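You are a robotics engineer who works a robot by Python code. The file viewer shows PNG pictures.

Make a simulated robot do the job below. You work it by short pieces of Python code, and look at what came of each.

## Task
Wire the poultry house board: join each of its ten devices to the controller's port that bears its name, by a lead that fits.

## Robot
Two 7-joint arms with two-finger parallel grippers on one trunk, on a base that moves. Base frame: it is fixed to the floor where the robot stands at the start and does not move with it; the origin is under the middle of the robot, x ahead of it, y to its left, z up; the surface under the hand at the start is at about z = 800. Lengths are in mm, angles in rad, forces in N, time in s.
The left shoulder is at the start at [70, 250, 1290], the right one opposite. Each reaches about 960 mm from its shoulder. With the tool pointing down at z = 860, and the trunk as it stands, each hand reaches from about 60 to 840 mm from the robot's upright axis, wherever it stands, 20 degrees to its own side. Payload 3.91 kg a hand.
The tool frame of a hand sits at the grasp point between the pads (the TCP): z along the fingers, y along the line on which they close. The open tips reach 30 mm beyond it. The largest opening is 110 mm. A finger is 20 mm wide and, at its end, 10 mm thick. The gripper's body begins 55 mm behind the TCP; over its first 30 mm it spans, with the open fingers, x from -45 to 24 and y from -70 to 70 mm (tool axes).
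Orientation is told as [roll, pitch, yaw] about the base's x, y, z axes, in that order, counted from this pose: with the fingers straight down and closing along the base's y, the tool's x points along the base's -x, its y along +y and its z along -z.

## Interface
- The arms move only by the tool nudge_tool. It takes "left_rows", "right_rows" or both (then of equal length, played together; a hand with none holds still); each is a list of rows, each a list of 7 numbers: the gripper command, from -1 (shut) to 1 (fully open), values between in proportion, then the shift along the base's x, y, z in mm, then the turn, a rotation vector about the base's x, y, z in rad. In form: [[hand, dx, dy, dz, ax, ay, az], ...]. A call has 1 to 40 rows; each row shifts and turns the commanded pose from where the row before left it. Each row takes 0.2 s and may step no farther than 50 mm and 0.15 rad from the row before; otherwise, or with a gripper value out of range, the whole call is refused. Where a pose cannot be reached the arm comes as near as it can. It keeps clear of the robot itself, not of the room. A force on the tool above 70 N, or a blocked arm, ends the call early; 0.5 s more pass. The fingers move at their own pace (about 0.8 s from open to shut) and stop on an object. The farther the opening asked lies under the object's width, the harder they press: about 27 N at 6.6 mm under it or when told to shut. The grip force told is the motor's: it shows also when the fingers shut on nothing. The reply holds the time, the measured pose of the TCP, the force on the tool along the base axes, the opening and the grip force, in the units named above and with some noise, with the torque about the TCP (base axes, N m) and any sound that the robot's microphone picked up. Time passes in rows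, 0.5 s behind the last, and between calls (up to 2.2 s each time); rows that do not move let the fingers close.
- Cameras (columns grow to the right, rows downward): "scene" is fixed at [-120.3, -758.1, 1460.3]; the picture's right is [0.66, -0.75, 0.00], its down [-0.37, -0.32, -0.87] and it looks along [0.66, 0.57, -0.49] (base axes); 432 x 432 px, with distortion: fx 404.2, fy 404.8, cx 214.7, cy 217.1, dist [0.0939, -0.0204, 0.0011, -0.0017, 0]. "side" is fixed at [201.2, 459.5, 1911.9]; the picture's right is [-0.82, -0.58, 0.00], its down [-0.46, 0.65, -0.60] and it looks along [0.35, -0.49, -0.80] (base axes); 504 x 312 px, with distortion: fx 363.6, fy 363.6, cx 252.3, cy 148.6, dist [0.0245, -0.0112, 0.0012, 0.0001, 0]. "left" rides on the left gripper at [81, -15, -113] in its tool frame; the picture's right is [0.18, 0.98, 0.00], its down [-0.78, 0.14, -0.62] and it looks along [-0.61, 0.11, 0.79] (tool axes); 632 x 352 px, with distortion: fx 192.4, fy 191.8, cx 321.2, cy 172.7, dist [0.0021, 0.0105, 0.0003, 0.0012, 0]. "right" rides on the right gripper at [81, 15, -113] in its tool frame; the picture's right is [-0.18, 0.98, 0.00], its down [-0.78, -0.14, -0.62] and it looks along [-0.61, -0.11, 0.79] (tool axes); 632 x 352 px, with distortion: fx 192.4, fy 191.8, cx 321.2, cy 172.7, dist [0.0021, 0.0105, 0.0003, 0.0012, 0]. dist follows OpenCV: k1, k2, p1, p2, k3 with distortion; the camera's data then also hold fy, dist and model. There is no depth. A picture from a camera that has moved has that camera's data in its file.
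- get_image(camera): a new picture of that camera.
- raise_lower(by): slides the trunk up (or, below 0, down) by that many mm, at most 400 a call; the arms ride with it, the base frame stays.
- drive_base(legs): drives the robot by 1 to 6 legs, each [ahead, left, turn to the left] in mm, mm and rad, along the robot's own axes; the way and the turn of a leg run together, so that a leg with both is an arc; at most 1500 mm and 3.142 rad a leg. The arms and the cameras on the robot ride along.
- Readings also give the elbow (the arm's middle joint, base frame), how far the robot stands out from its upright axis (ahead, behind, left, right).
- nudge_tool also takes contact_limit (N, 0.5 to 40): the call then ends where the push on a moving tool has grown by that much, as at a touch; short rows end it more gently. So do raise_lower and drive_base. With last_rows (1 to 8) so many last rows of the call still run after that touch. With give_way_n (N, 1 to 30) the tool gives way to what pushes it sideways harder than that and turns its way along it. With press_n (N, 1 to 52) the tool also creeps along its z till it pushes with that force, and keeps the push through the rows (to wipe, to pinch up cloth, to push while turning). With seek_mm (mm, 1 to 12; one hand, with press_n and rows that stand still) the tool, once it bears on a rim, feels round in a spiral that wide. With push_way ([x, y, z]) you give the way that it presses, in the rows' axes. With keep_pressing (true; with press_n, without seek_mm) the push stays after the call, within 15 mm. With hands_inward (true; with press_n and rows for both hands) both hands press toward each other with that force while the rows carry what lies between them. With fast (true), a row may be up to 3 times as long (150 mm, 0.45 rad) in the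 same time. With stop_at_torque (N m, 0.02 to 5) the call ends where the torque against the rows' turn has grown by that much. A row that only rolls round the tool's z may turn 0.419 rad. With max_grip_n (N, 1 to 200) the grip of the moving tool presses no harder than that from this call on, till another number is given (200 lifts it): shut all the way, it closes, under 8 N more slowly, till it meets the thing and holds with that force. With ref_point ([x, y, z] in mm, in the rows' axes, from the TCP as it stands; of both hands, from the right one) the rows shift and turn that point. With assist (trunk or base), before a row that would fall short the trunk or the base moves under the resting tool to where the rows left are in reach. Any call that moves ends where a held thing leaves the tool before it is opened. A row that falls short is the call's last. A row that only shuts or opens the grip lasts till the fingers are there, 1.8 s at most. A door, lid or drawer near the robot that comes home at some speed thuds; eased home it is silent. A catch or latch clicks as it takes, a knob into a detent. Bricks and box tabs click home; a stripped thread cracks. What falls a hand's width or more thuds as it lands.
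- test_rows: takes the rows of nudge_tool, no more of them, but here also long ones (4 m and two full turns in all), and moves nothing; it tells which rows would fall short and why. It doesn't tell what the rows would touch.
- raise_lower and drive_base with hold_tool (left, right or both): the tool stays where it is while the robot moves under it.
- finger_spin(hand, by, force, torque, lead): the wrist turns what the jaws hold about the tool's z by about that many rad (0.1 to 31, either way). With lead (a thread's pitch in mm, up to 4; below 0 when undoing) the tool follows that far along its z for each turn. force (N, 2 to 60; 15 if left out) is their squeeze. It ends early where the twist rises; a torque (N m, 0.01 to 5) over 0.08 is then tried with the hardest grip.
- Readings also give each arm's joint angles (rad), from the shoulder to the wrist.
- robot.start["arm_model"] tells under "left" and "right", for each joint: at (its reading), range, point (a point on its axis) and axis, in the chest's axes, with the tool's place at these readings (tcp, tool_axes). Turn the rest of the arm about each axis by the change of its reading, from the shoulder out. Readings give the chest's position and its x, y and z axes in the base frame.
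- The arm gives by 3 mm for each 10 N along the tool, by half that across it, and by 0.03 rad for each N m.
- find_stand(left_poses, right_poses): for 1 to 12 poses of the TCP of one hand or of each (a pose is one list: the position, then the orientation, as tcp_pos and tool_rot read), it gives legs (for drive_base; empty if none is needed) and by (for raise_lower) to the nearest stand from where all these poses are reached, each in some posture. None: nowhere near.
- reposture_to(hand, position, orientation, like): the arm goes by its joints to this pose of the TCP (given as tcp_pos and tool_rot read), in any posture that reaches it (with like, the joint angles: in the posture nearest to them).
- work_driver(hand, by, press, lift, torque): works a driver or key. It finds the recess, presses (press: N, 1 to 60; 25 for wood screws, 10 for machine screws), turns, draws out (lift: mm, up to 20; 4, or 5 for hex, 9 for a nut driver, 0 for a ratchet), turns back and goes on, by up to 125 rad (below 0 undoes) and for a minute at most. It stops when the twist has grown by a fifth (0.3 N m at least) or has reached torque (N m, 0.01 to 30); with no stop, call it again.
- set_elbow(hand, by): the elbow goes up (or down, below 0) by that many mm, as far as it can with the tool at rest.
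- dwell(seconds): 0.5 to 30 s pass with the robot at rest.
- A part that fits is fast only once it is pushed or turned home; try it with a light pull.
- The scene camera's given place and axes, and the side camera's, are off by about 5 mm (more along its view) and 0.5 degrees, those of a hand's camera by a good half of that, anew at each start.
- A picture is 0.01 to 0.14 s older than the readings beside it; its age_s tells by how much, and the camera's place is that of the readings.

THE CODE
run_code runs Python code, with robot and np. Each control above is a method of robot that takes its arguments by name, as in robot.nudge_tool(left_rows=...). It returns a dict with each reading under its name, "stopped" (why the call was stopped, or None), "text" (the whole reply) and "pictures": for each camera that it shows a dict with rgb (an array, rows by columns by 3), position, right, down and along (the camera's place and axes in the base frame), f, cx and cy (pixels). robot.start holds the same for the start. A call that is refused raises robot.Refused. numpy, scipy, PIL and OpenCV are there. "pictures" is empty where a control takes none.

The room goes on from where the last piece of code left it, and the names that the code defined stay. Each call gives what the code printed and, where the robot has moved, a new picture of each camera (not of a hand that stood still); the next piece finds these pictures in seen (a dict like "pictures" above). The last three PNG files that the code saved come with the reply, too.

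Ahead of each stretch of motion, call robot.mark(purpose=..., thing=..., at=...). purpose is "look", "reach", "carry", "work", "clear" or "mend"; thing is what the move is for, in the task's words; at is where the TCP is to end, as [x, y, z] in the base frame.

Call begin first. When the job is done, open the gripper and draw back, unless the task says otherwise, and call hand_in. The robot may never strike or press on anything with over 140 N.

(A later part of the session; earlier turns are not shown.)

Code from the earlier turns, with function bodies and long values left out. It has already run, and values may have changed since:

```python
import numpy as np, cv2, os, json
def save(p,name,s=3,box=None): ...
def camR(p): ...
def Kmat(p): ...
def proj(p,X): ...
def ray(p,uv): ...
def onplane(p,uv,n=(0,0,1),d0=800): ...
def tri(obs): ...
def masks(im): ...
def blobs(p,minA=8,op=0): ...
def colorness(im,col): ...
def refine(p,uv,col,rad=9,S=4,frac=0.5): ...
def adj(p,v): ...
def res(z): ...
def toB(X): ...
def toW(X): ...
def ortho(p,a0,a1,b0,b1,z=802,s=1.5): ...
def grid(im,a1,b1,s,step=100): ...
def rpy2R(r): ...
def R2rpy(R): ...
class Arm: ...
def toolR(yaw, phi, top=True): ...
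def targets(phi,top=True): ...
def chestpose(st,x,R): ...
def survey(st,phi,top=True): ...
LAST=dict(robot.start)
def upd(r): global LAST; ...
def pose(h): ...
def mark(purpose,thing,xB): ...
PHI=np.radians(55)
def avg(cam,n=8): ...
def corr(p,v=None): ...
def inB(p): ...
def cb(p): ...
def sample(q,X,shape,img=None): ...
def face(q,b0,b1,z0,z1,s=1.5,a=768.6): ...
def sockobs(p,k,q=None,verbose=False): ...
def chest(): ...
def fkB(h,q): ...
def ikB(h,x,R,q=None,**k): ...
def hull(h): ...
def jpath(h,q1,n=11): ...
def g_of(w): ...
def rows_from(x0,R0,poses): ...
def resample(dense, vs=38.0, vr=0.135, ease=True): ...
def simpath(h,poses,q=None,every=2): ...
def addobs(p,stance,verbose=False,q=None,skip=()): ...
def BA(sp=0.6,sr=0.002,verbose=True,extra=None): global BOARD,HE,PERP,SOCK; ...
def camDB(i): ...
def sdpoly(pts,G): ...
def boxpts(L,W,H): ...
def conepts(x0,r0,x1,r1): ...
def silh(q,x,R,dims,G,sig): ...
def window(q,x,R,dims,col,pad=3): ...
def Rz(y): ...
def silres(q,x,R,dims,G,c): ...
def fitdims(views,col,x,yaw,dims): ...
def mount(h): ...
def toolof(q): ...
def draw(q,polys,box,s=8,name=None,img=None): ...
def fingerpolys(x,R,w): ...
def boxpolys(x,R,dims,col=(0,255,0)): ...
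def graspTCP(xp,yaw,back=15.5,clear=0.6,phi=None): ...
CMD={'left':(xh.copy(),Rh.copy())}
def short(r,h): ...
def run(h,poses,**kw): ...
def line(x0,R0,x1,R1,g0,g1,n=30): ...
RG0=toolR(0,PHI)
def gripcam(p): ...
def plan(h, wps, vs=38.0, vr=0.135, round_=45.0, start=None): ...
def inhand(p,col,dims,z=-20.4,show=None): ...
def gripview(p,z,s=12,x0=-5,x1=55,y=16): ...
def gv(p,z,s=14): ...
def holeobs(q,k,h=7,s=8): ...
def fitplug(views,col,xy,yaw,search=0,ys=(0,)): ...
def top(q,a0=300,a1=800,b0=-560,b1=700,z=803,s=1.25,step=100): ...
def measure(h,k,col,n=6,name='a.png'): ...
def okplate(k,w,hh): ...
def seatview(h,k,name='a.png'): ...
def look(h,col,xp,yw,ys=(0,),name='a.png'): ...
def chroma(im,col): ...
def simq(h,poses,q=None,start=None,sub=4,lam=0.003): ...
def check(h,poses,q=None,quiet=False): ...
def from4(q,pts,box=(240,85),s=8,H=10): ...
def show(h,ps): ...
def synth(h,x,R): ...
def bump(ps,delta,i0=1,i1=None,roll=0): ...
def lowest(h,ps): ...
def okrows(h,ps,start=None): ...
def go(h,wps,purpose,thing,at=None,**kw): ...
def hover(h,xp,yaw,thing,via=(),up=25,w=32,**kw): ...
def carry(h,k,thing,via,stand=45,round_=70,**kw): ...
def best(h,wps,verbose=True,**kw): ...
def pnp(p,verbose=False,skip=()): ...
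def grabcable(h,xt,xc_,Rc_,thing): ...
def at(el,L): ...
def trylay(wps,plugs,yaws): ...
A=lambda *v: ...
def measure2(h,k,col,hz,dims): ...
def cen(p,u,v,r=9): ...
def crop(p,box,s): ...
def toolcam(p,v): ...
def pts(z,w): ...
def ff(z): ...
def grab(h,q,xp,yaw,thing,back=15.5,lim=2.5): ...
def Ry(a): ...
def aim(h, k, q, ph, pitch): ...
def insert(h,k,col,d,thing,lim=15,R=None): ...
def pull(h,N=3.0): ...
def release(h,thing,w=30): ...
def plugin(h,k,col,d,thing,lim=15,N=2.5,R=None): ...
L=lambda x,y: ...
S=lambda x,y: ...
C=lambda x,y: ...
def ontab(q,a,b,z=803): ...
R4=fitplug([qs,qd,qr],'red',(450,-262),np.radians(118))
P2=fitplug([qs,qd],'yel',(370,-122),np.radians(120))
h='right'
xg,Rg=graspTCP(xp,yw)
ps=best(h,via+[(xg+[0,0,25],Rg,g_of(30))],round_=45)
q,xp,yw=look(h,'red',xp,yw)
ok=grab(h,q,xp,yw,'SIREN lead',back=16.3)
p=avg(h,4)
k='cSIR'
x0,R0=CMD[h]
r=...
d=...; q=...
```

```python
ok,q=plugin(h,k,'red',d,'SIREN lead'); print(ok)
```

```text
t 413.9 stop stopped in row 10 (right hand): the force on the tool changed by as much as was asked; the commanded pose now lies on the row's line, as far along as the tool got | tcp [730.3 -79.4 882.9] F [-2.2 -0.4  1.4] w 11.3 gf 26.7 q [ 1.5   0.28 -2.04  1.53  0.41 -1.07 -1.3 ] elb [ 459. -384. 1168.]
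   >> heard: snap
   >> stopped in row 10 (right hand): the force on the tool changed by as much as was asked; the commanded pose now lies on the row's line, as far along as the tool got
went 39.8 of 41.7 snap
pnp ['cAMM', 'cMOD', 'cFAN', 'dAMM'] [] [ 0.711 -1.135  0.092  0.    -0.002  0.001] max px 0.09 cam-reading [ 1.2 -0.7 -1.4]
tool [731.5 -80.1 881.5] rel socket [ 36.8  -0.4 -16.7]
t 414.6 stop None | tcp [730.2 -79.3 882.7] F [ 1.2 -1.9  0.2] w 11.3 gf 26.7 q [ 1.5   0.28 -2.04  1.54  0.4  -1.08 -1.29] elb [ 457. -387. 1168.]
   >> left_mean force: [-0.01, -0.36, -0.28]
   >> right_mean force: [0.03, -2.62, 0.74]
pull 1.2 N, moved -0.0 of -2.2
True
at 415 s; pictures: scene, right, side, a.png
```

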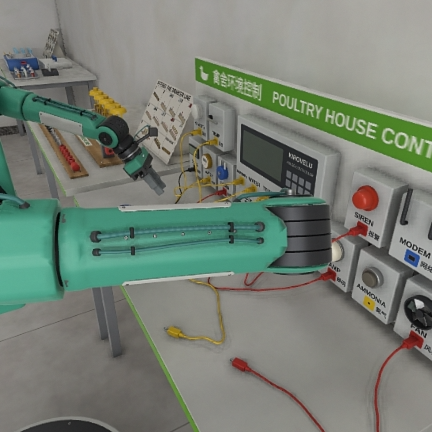

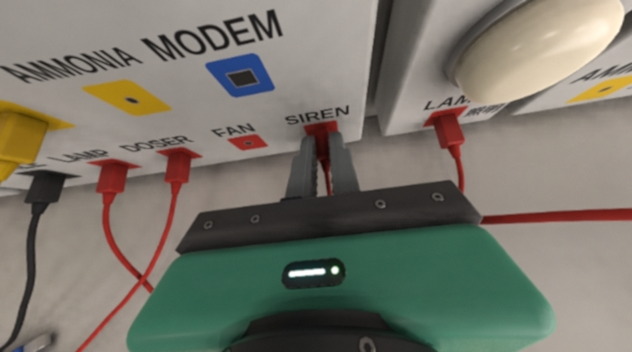

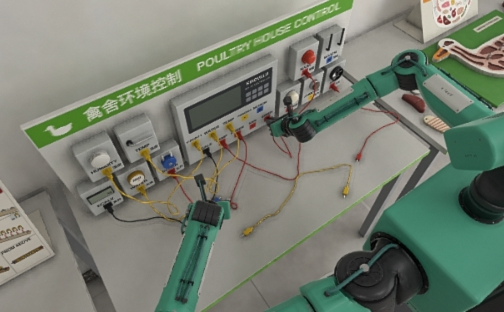

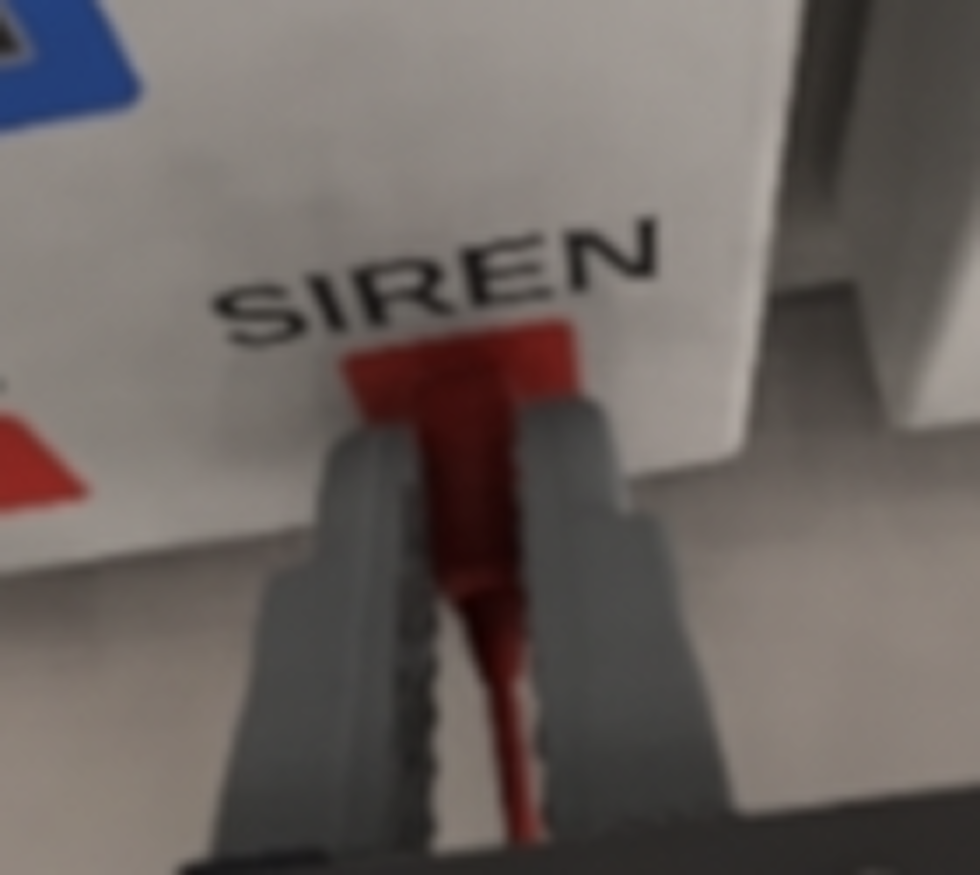

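```python
release(h,'SIREN lead'); x0,R0=CMD[h]; xp,yw=R4[0],R4[1]
r=hover(h,xp,yw,'FAN lead',via=[(x0+[-58,0,42],R0,None),(A(560,-150,950),toolR(np.radians(40),PHI),None),(A(480,-270,900),toolR(np.radians(105),PHI),None)],round_=60)
if r is not None: q,xp,yw=look(h,'red',xp,yw)
```

```text
t 415.4 stop None | tcp [729.6 -77.3 882.9] F [-0.4 -0.4 -0.7] w 30.5 gf 0.0 q [ 1.5   0.28 -2.04  1.54  0.4  -1.07 -1.29] elb [ 457. -387. 1168.]
pitch 4.5 cost 3.30
rows 19 min margin 0.28 max err 0.0 max dq 0.18 elbow z min 1176 end q [ 1.6   0.97 -2.28  1.69 -0.45  1.01 -2.07] elbow [ 310. -608. 1198.] | every row is in reach
t 419.6 stop None | tcp [ 467.6 -296.2  849.5] F [0.9 0.1 0.6] w 31.7 gf 0.0 q [ 1.53  1.   -2.18  1.68 -0.5   1.04 -2.02] elb [ 301. -615. 1181.]
pnp [] [] [ 0.539  0.768  1.327  0.    -0.    -0.   ]  cam-reading [-0.4  0.2  0.4]
plug [ 450.3 -264.1  805.8] yaw 116.6 fit 0.111 tool [ 467.2 -296.   849.9]
at 420 s; pictures: scene, right, side, a.png
```

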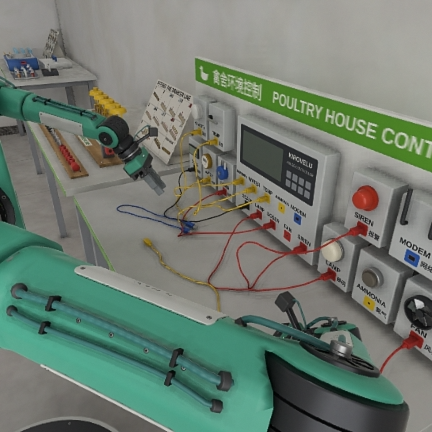

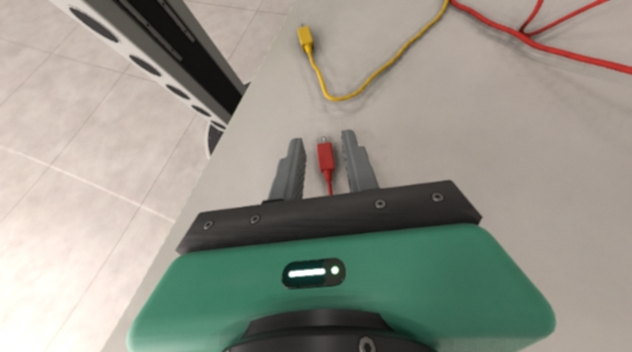

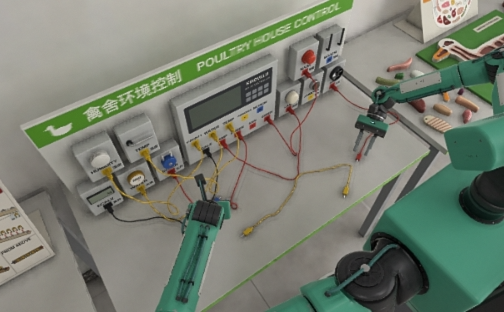

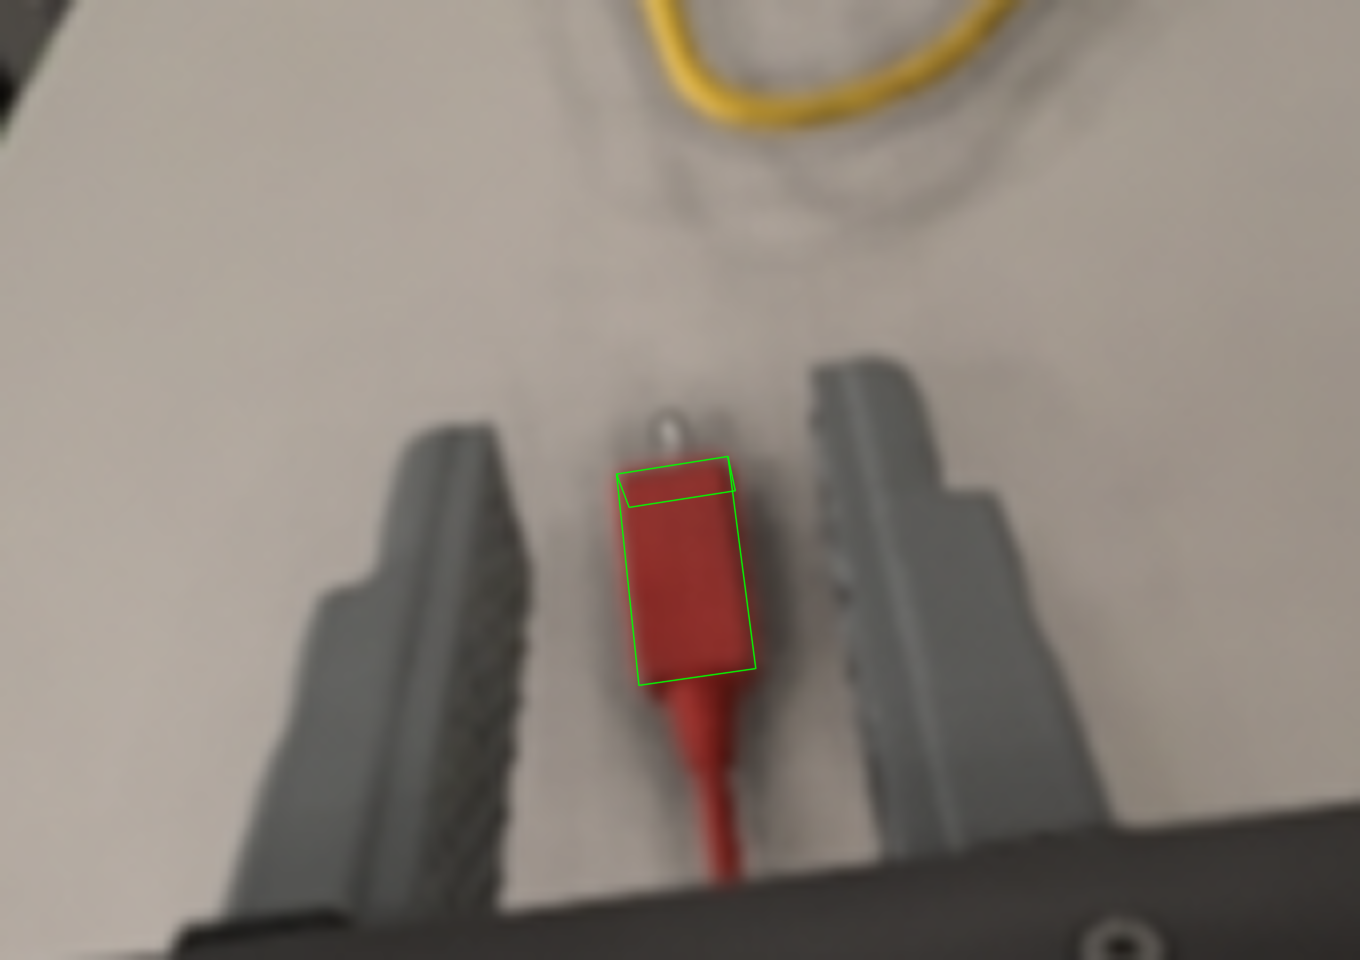

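```python
ok=grab(h,q,xp,yw,'FAN lead',back=16.3); print(ok,LAST['right_grip_width'])
if ok:
    k='cFAN'; x0,R0=CMD[h]
    r=carry(h,k,'FAN lead',via=[(x0+[0,15,70],R0,None),(A(545,-110,920),toolR(np.radians(55),PHI),None),(A(625,-16,900),RG0,None)],stand=45,round_=70)
    if r is not None: d,q=measure(h,k,'red')
```

```text
grab correction [-1.2  0.5  0. ] turn 0.0 deg down -25.3
t 421.9 stop stopped in row 8 (right hand): the force on the tool changed by as much as was asked; the commanded pose now lies on the row's line, as far along as the tool got | tcp [ 463.2 -296.1  826.4] F [-0.3  0.8 -0.3] w 31.7 gf 0.0 q [ 1.47  0.98 -2.17  1.65 -0.51  1.02 -2.05] elb [ 305. -612. 1169.]
   >> stopped in row 8 (right hand): the force on the tool changed by as much as was asked; the commanded pose now lies on the row's line, as far along as the tool got
t 422.4 stop None | tcp [ 464.8 -295.6  825.9] F [0.5 0.8 0. ] w 14.1 gf 26.8 q [ 1.47  0.98 -2.17  1.65 -0.51  1.02 -2.05] elb [ 305. -613. 1166.]
True 14.1
pitch 7.5 cost 3.53
rows 20 min margin 0.39 max err 0.0 max dq 0.20 elbow z min 1120 end q [ 1.37  0.2  -1.87  1.56  0.35 -1.25 -1.37] elbow [ 459. -353. 1120.] | every row is in reach
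t 426.9 stop None | tcp [690.  -12.7 880.5] F [-0.5 -0.5 -0.5] w 14.1 gf 27.0 q [ 1.35  0.21 -1.84  1.56  0.32 -1.26 -1.39] elb [ 452. -356. 1109.]
pnp ['cAMM', 'cFAN'] [] [ 1.974  0.444 -0.321  0.003  0.002 -0.004] max px 0.19 cam-reading [-0.1 -1.1  0.2]
hole off [ 0.    0.29 -0.36] 5.8 5.9
in hand [ 34.88   1.54 -18.4 ] w 16.0 | tool [689.8 -13.8 880.7] rot err [ 0.004 -0.005 -0.006] | to go [43.45 -0.22  2.15]
at 427 s; pictures: scene, right, side, a.png
```

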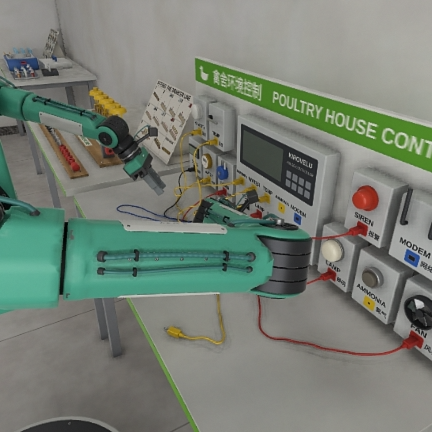

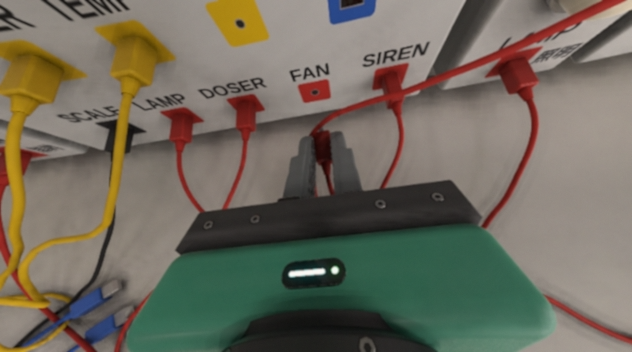

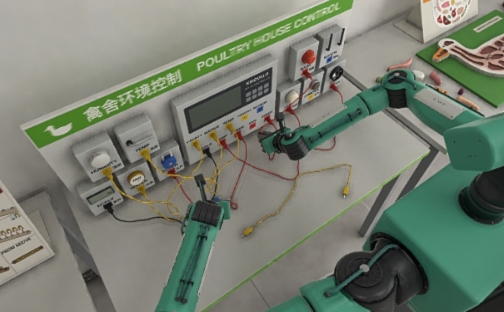

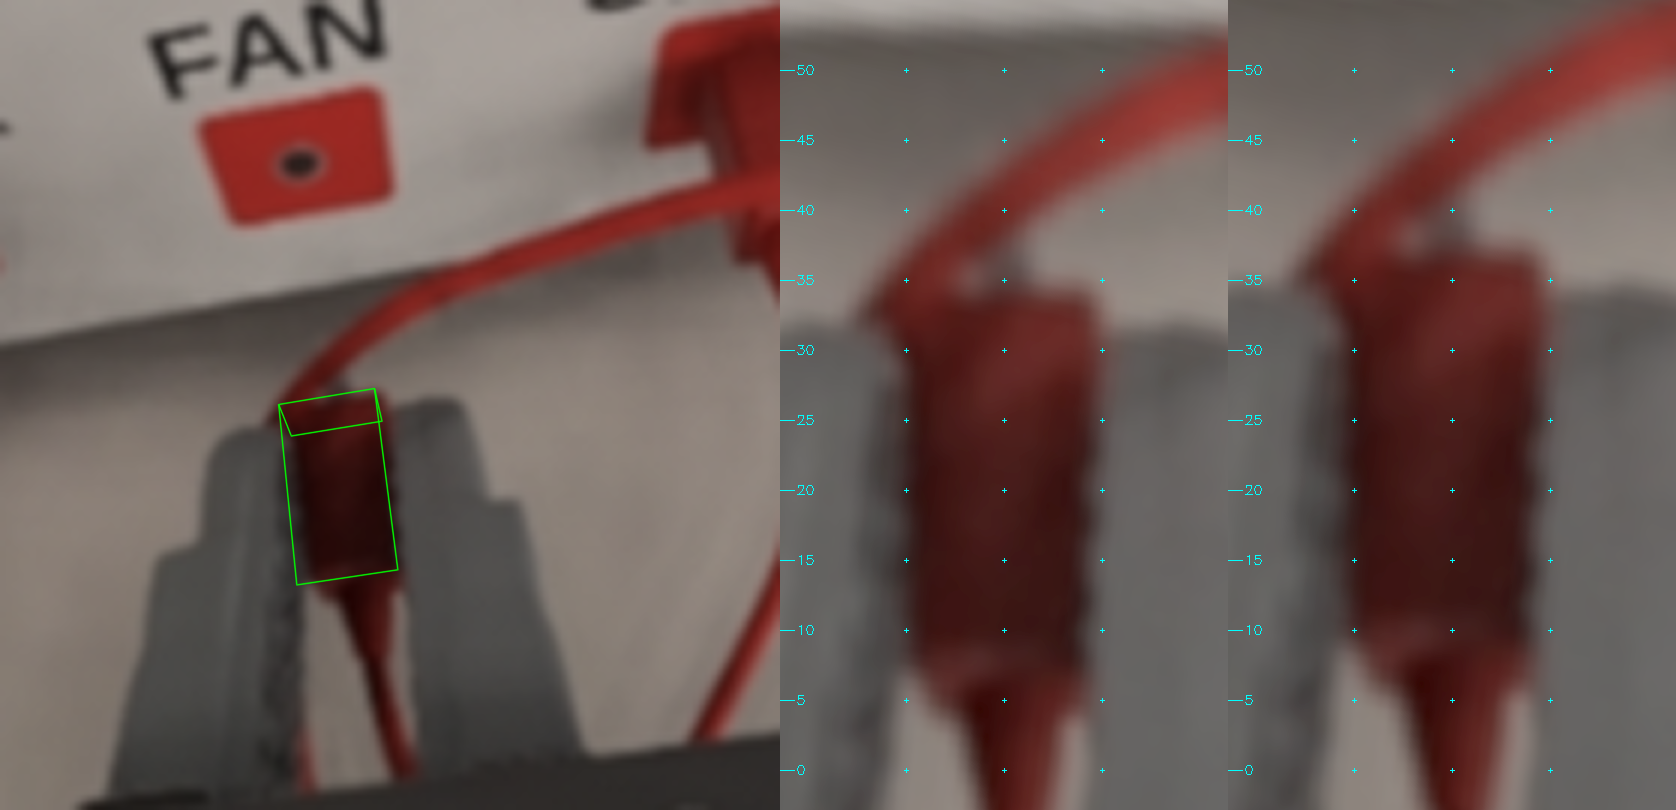

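```python
x0,R0=CMD[h]
r=go(h,[(A(640,-2,900),toolR(np.radians(-28),np.radians(33)),None)],'mend','FAN lead')
p=avg(h,4); save(p,'a.png',4,(170,30,520,240))
```

```text
rows 6 min margin 0.36 max err 0.0 max dq 0.11 elbow z min 1101 end q [ 1.31  0.1  -1.61  1.47  0.77 -1.65 -1.27] elbow [ 460. -311. 1101.] | every row is in reach
t 428.5 stop None | tcp [641.8  -2.  899. ] F [-0.5 -0.5  0.2] w 14.1 gf 26.9 q [ 1.32  0.1  -1.63  1.47  0.77 -1.64 -1.26] elb [ 456. -315. 1100.]
at 429 s; pictures: scene, right, side, a.png
```

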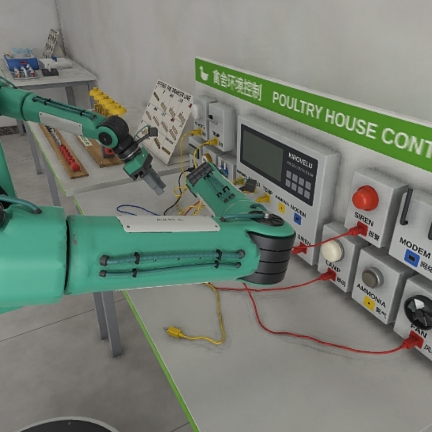

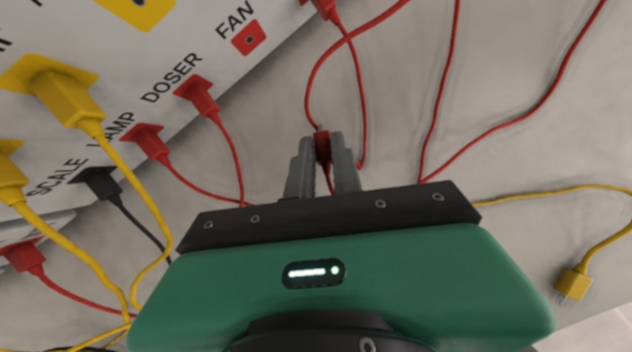

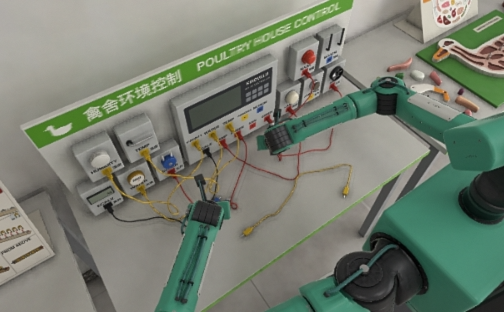

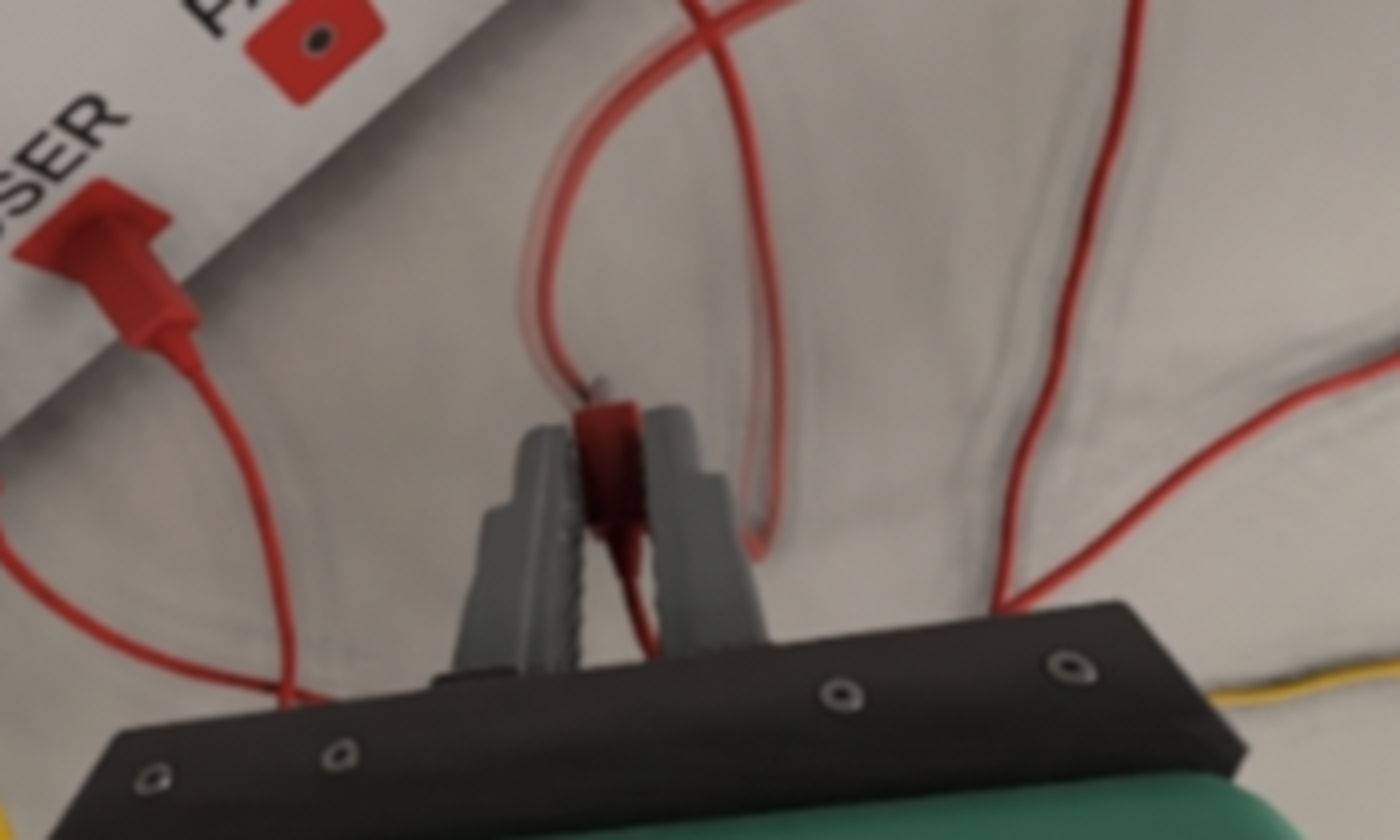

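```python
for i in range(3): p=avg(h,4)
qA=pnp(p,True); save(p,'a.png',4,(170,0,520,220))
pd_=avg('side',6); save(pd_,'b.png',12,(220,85,335,175))
ps_=avg('scene',6); save(ps_,'c.png',8,(225,205,385,345))
```

```text
pnp ['cFAN'] [] [ 1.083  1.74   1.036  0.002 -0.001 -0.001] max px 0.03 cam-reading [-1.7 -0.6 -2.6]
at 429 s; pictures: a.png, b.png, c.png
```

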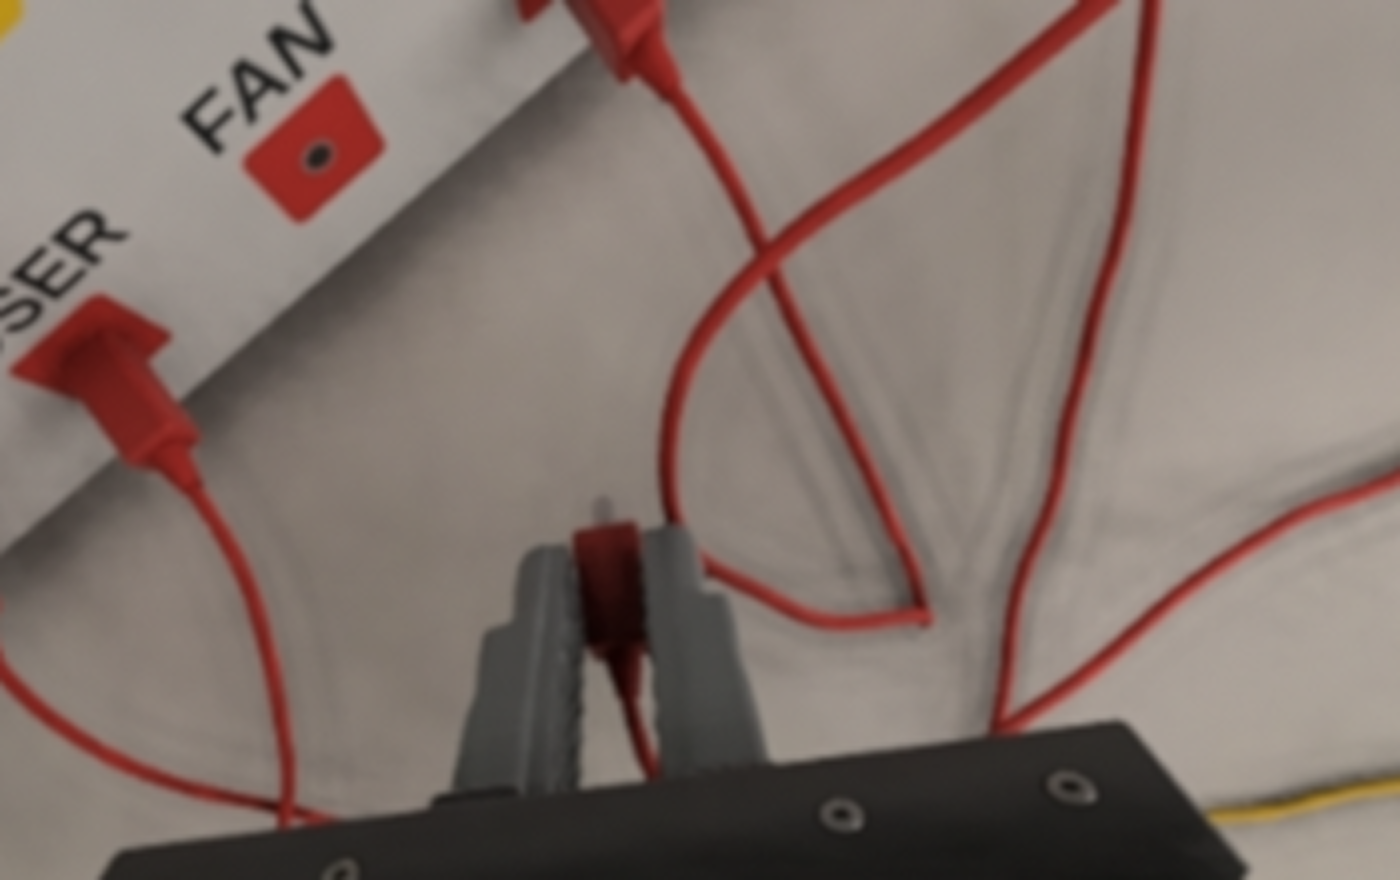

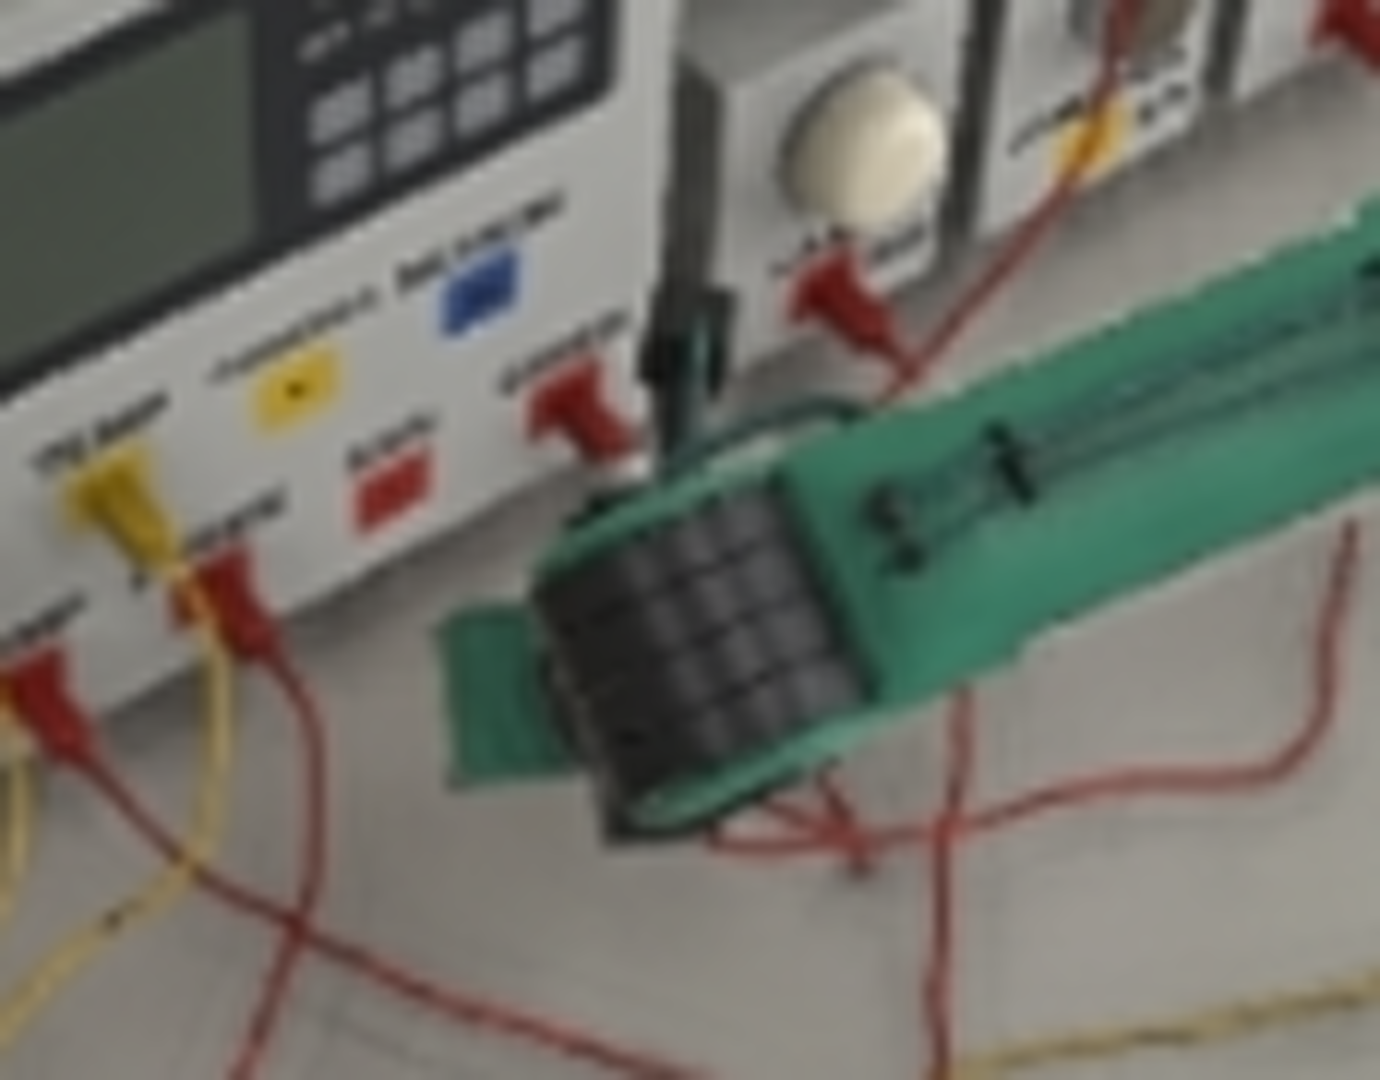

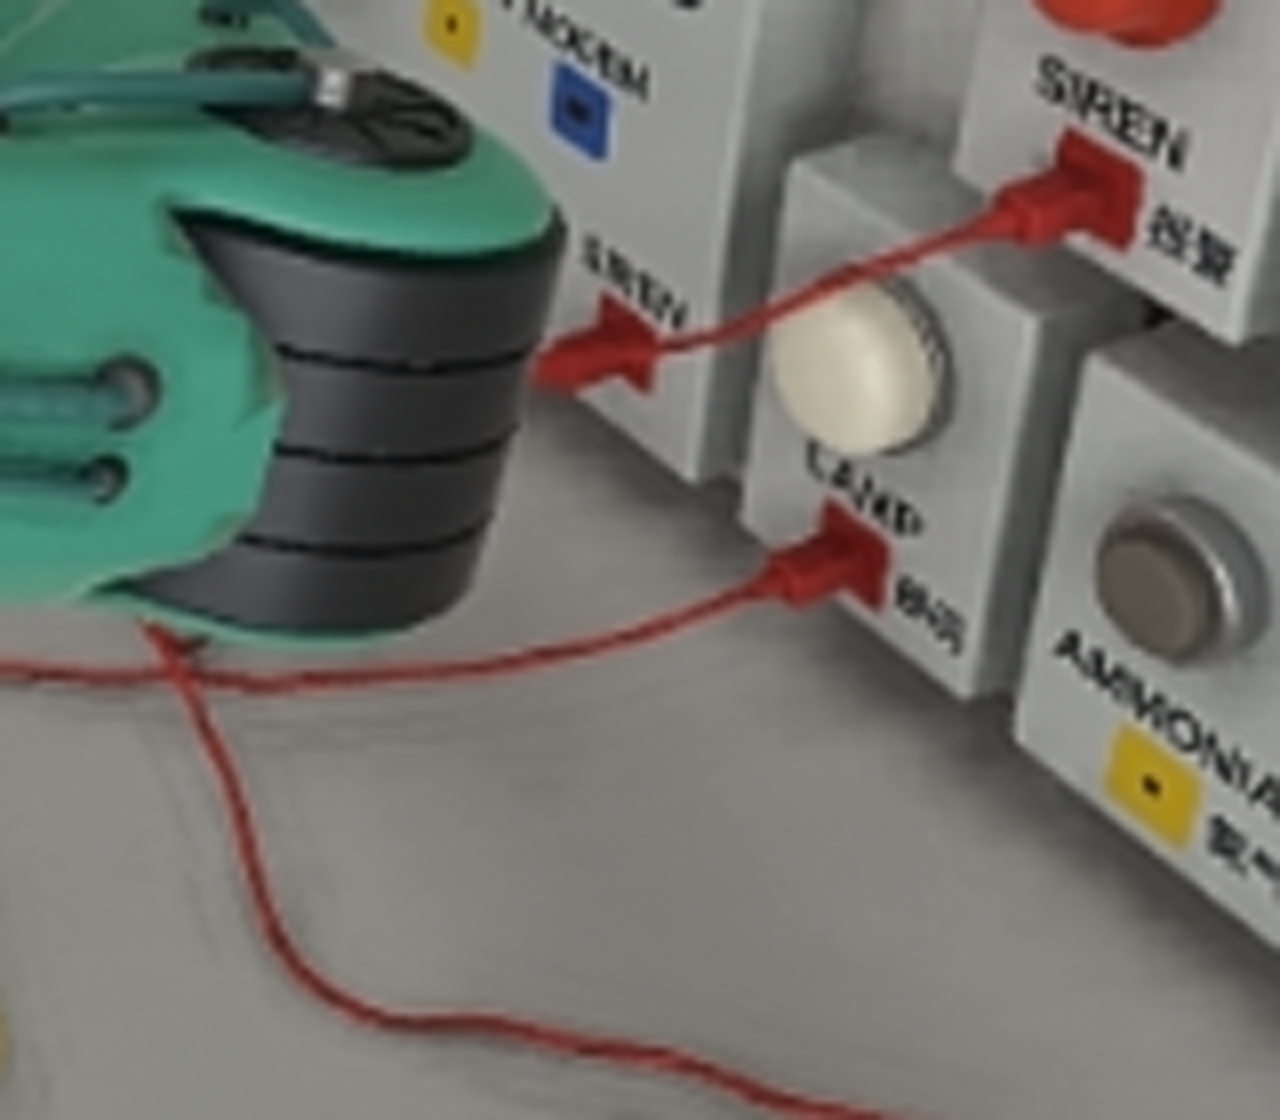

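```python
def atz(q,uv,z):
    d_=ray(q,uv)[0]; return q['position']+d_*(z-q['position'][2])/d_[2]
for uv in ((337.5,117.5),(343,87),(362,63),(400,35),(445,2),(348,142),(378,155),(401,154)):
    print(uv,[atz(qA,uv,z).round()[:2].tolist() for z in (805,830,850,870,890,910)])
print(qA['position'])
```

```text
(337.5, 117.5) [[675.0, -41.0], [671.0, -38.0], [668.0, -36.0], [665.0, -33.0], [661.0, -31.0], [658.0, -29.0]]
(343, 87) [[699.0, -66.0], [693.0, -61.0], [687.0, -56.0], [682.0, -52.0], [677.0, -48.0], [672.0, -43.0]]
(362, 63) [[707.0, -98.0], [700.0, -90.0], [694.0, -82.0], [688.0, -75.0], [682.0, -68.0], [676.0, -61.0]]
(400, 35) [[705.0, -147.0], [698.0, -133.0], [692.0, -122.0], [686.0, -111.0], [681.0, -99.0], [675.0, -88.0]]
(445, 2) [[703.0, -200.0], [696.0, -180.0], [690.0, -165.0], [684.0, -149.0], [679.0, -133.0], [673.0, -117.0]]
(348, 142) [[644.0, -34.0], [643.0, -32.0], [643.0, -30.0], [642.0, -28.0], [642.0, -27.0], [641.0, -25.0]]
(378, 155) [[611.0, -53.0], [614.0, -49.0], [616.0, -45.0], [618.0, -42.0], [620.0, -39.0], [623.0, -36.0]]
(401, 154) [[596.0, -74.0], [601.0, -68.0], [604.0, -63.0], [608.0, -58.0], [611.0, -53.0], [615.0, -48.0]]
[ 637.585  -15.301 1038.602]
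at 429 s; pictures: none, as the robot has not moved
```

```python
r=carry(h,k,'FAN lead',via=[(A(675,-4,894),RG0,None)],stand=33,round_=25)
if r is not None: d,q=measure(h,k,'red')
```

```text
rows 7 min margin 0.39 max err 0.0 max dq 0.10 elbow z min 1106 end q [ 1.36  0.2  -1.85  1.53  0.35 -1.23 -1.4 ] elbow [ 459. -351. 1116.] | every row is in reach
t 431.1 stop None | tcp [698.7 -13.8 882. ] F [ 0.4 -0.3  0.5] w 14.1 gf 26.6 q [ 1.35  0.21 -1.85  1.54  0.33 -1.23 -1.4 ] elb [ 452. -355. 1110.]
pnp ['cAMM', 'cFAN'] [] [ 2.146 -0.012  1.129  0.001  0.001 -0.002] max px 0.06 cam-reading [ 1.  -0.7 -1.3]
hole off [ 0.    0.32 -0.64] 5.9 5.9
in hand [ 34.71   0.13 -18.4 ] w 14.2 | tool [699.7 -14.5 880.7] rot err [ 0.003 -0.008  0.002] | to go [33.72  1.6   1.87]
at 431 s; pictures: scene, right, side, a.png
```

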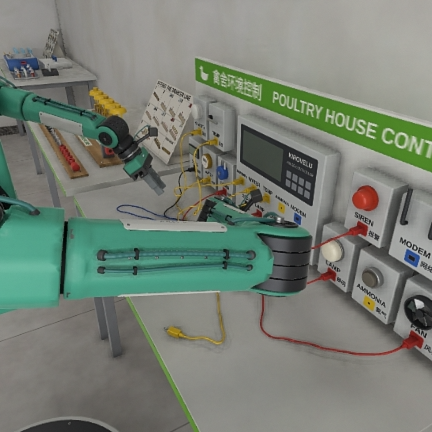

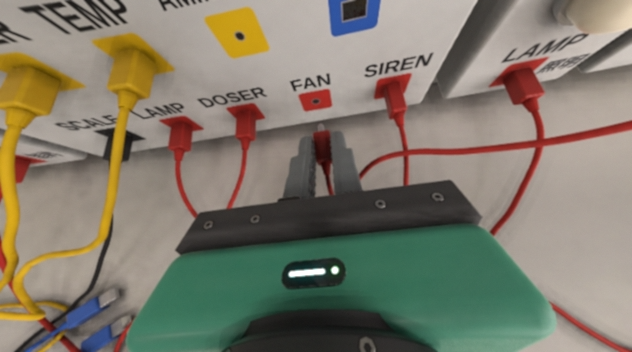

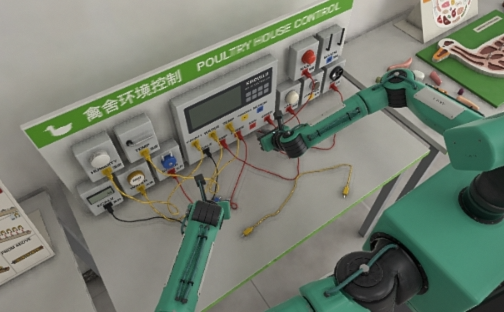

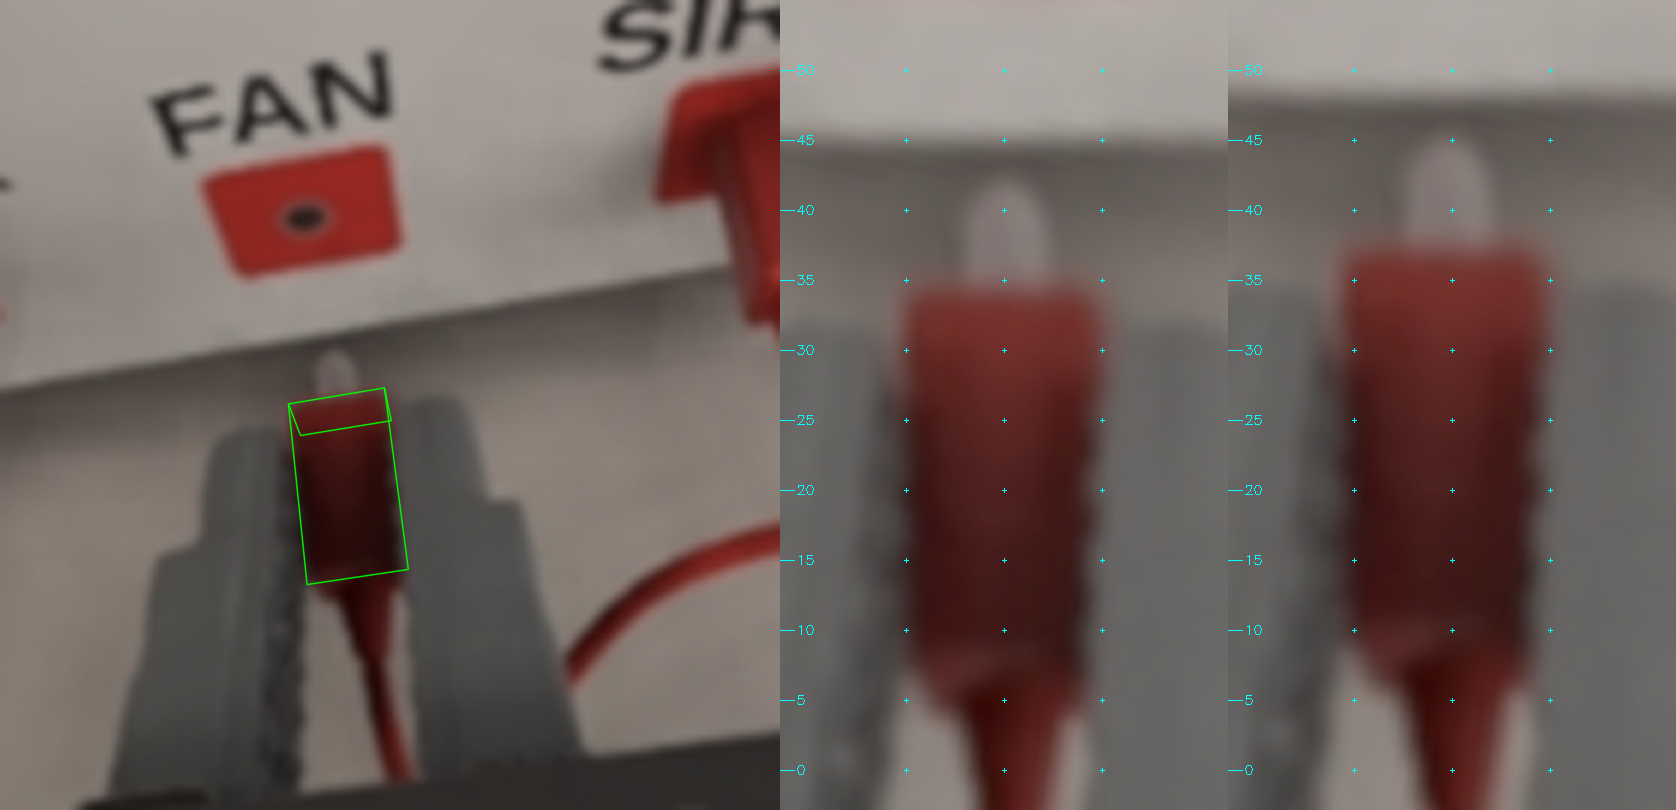

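```python
d,Ri=aim(h,k,q,A(34.7,0.1,-18.5),np.radians(2))
ok,q=plugin(h,k,'red',d,'FAN lead',R=Ri,N=3.2); print(ok)
```

```text
to go [33.11  1.63  0.74]
t 433.6 stop stopped in row 8 (right hand): the force on the tool changed by as much as was asked; the commanded pose now lies on the row's line, as far along as the tool got | tcp [731.1 -10.8 883.2] F [-4.1 -2.2  1.6] w 14.0 gf 26.6 q [ 1.35  0.18 -1.84  1.42  0.31 -1.18 -1.42] elb [ 458. -341. 1113.]
   >> heard: snap
   >> stopped in row 8 (right hand): the force on the tool changed by as much as was asked; the commanded pose now lies on the row's line, as far along as the tool got
went 32.4 of 33.1 snap
pnp ['cAMM', 'cMOD'] [] [ 0.89   0.448  1.038  0.001 -0.    -0.   ] max px 0.03 cam-reading [ 1.5 -1.3 -1.6]
tool [732.6 -12.1 881.6] rel socket [ 35.6  -0.5 -17. ]
t 434.4 stop None | tcp [730.9 -10.9 882.9] F [4.9 0.1 1.5] w 14.0 gf 27.4 q [ 1.35  0.18 -1.84  1.43  0.3  -1.18 -1.42] elb [ 458. -344. 1112.]
   >> left_mean force: [-0.18, 0.09, 0.21]
   >> right_mean force: [2.66, -3.82, 2.05]
pull 4.9 N, moved -0.2 of -3.5
True
at 434 s; pictures: scene, right, side, a.png
```

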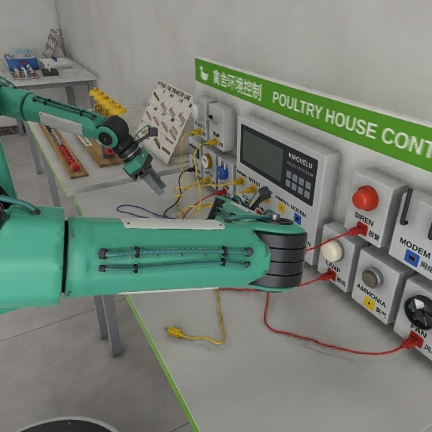

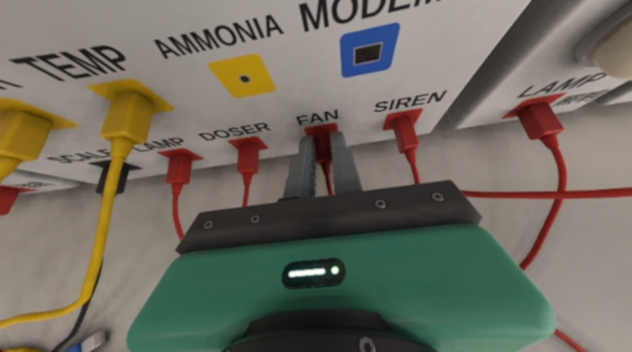

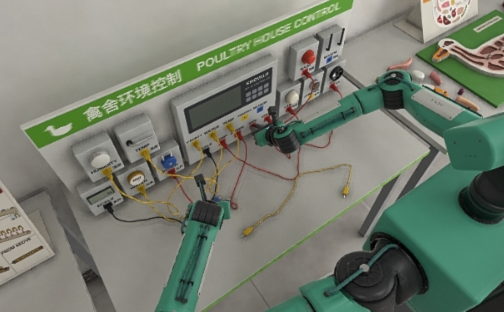

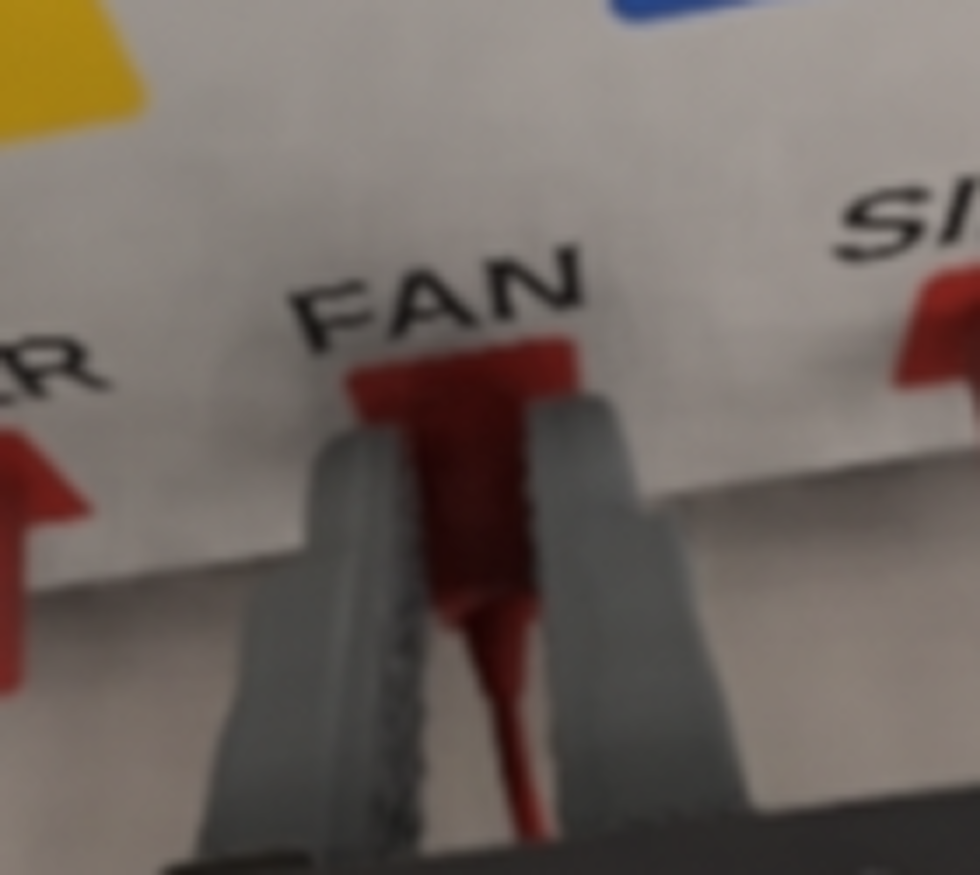

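```python
release(h,'FAN lead'); x0,R0=CMD[h]; xp,yw=P2[0],P2[1]
r=hover(h,xp,yw,'AMMONIA lead',via=[(x0+[-58,0,42],R0,None),(A(540,-70,950),toolR(np.radians(45),PHI),None),(A(410,-145,895),toolR(np.radians(112),PHI),None)],round_=60)
if r is not None: q,xp,yw=look(h,'yel',xp,yw)
```

```text
t 435.2 stop None | tcp [730.4 -11.4 881.5] F [-0.2  1.   0. ] w 29.8 gf 0.0 q [ 1.35  0.18 -1.84  1.43  0.31 -1.18 -1.42] elb [ 455. -341. 1112.]
pitch 9 cost 3.10
rows 19 min margin 0.25 max err 0.0 max dq 0.17 elbow z min 1117 end q [ 1.59  0.76 -2.31  1.95 -0.48  0.69 -1.93] elbow [ 374. -551. 1197.] | every row is in reach
t 439.5 stop None | tcp [ 388.1 -151.7  850.1] F [-0.3  0.1  0.2] w 30.8 gf 0.1 q [ 1.53  0.78 -2.24  1.93 -0.55  0.71 -1.88] elb [ 366. -561. 1185.]
pnp [] [] [-0.185 -0.417  0.082 -0.     0.     0.   ]  cam-reading [ 0.3 -0.2 -1.1]
plug [ 369.4 -122.9  805.8] yaw 123.1 fit 0.122 tool [ 388.4 -151.9  849. ]
at 439 s; pictures: scene, right, side, a.png
```

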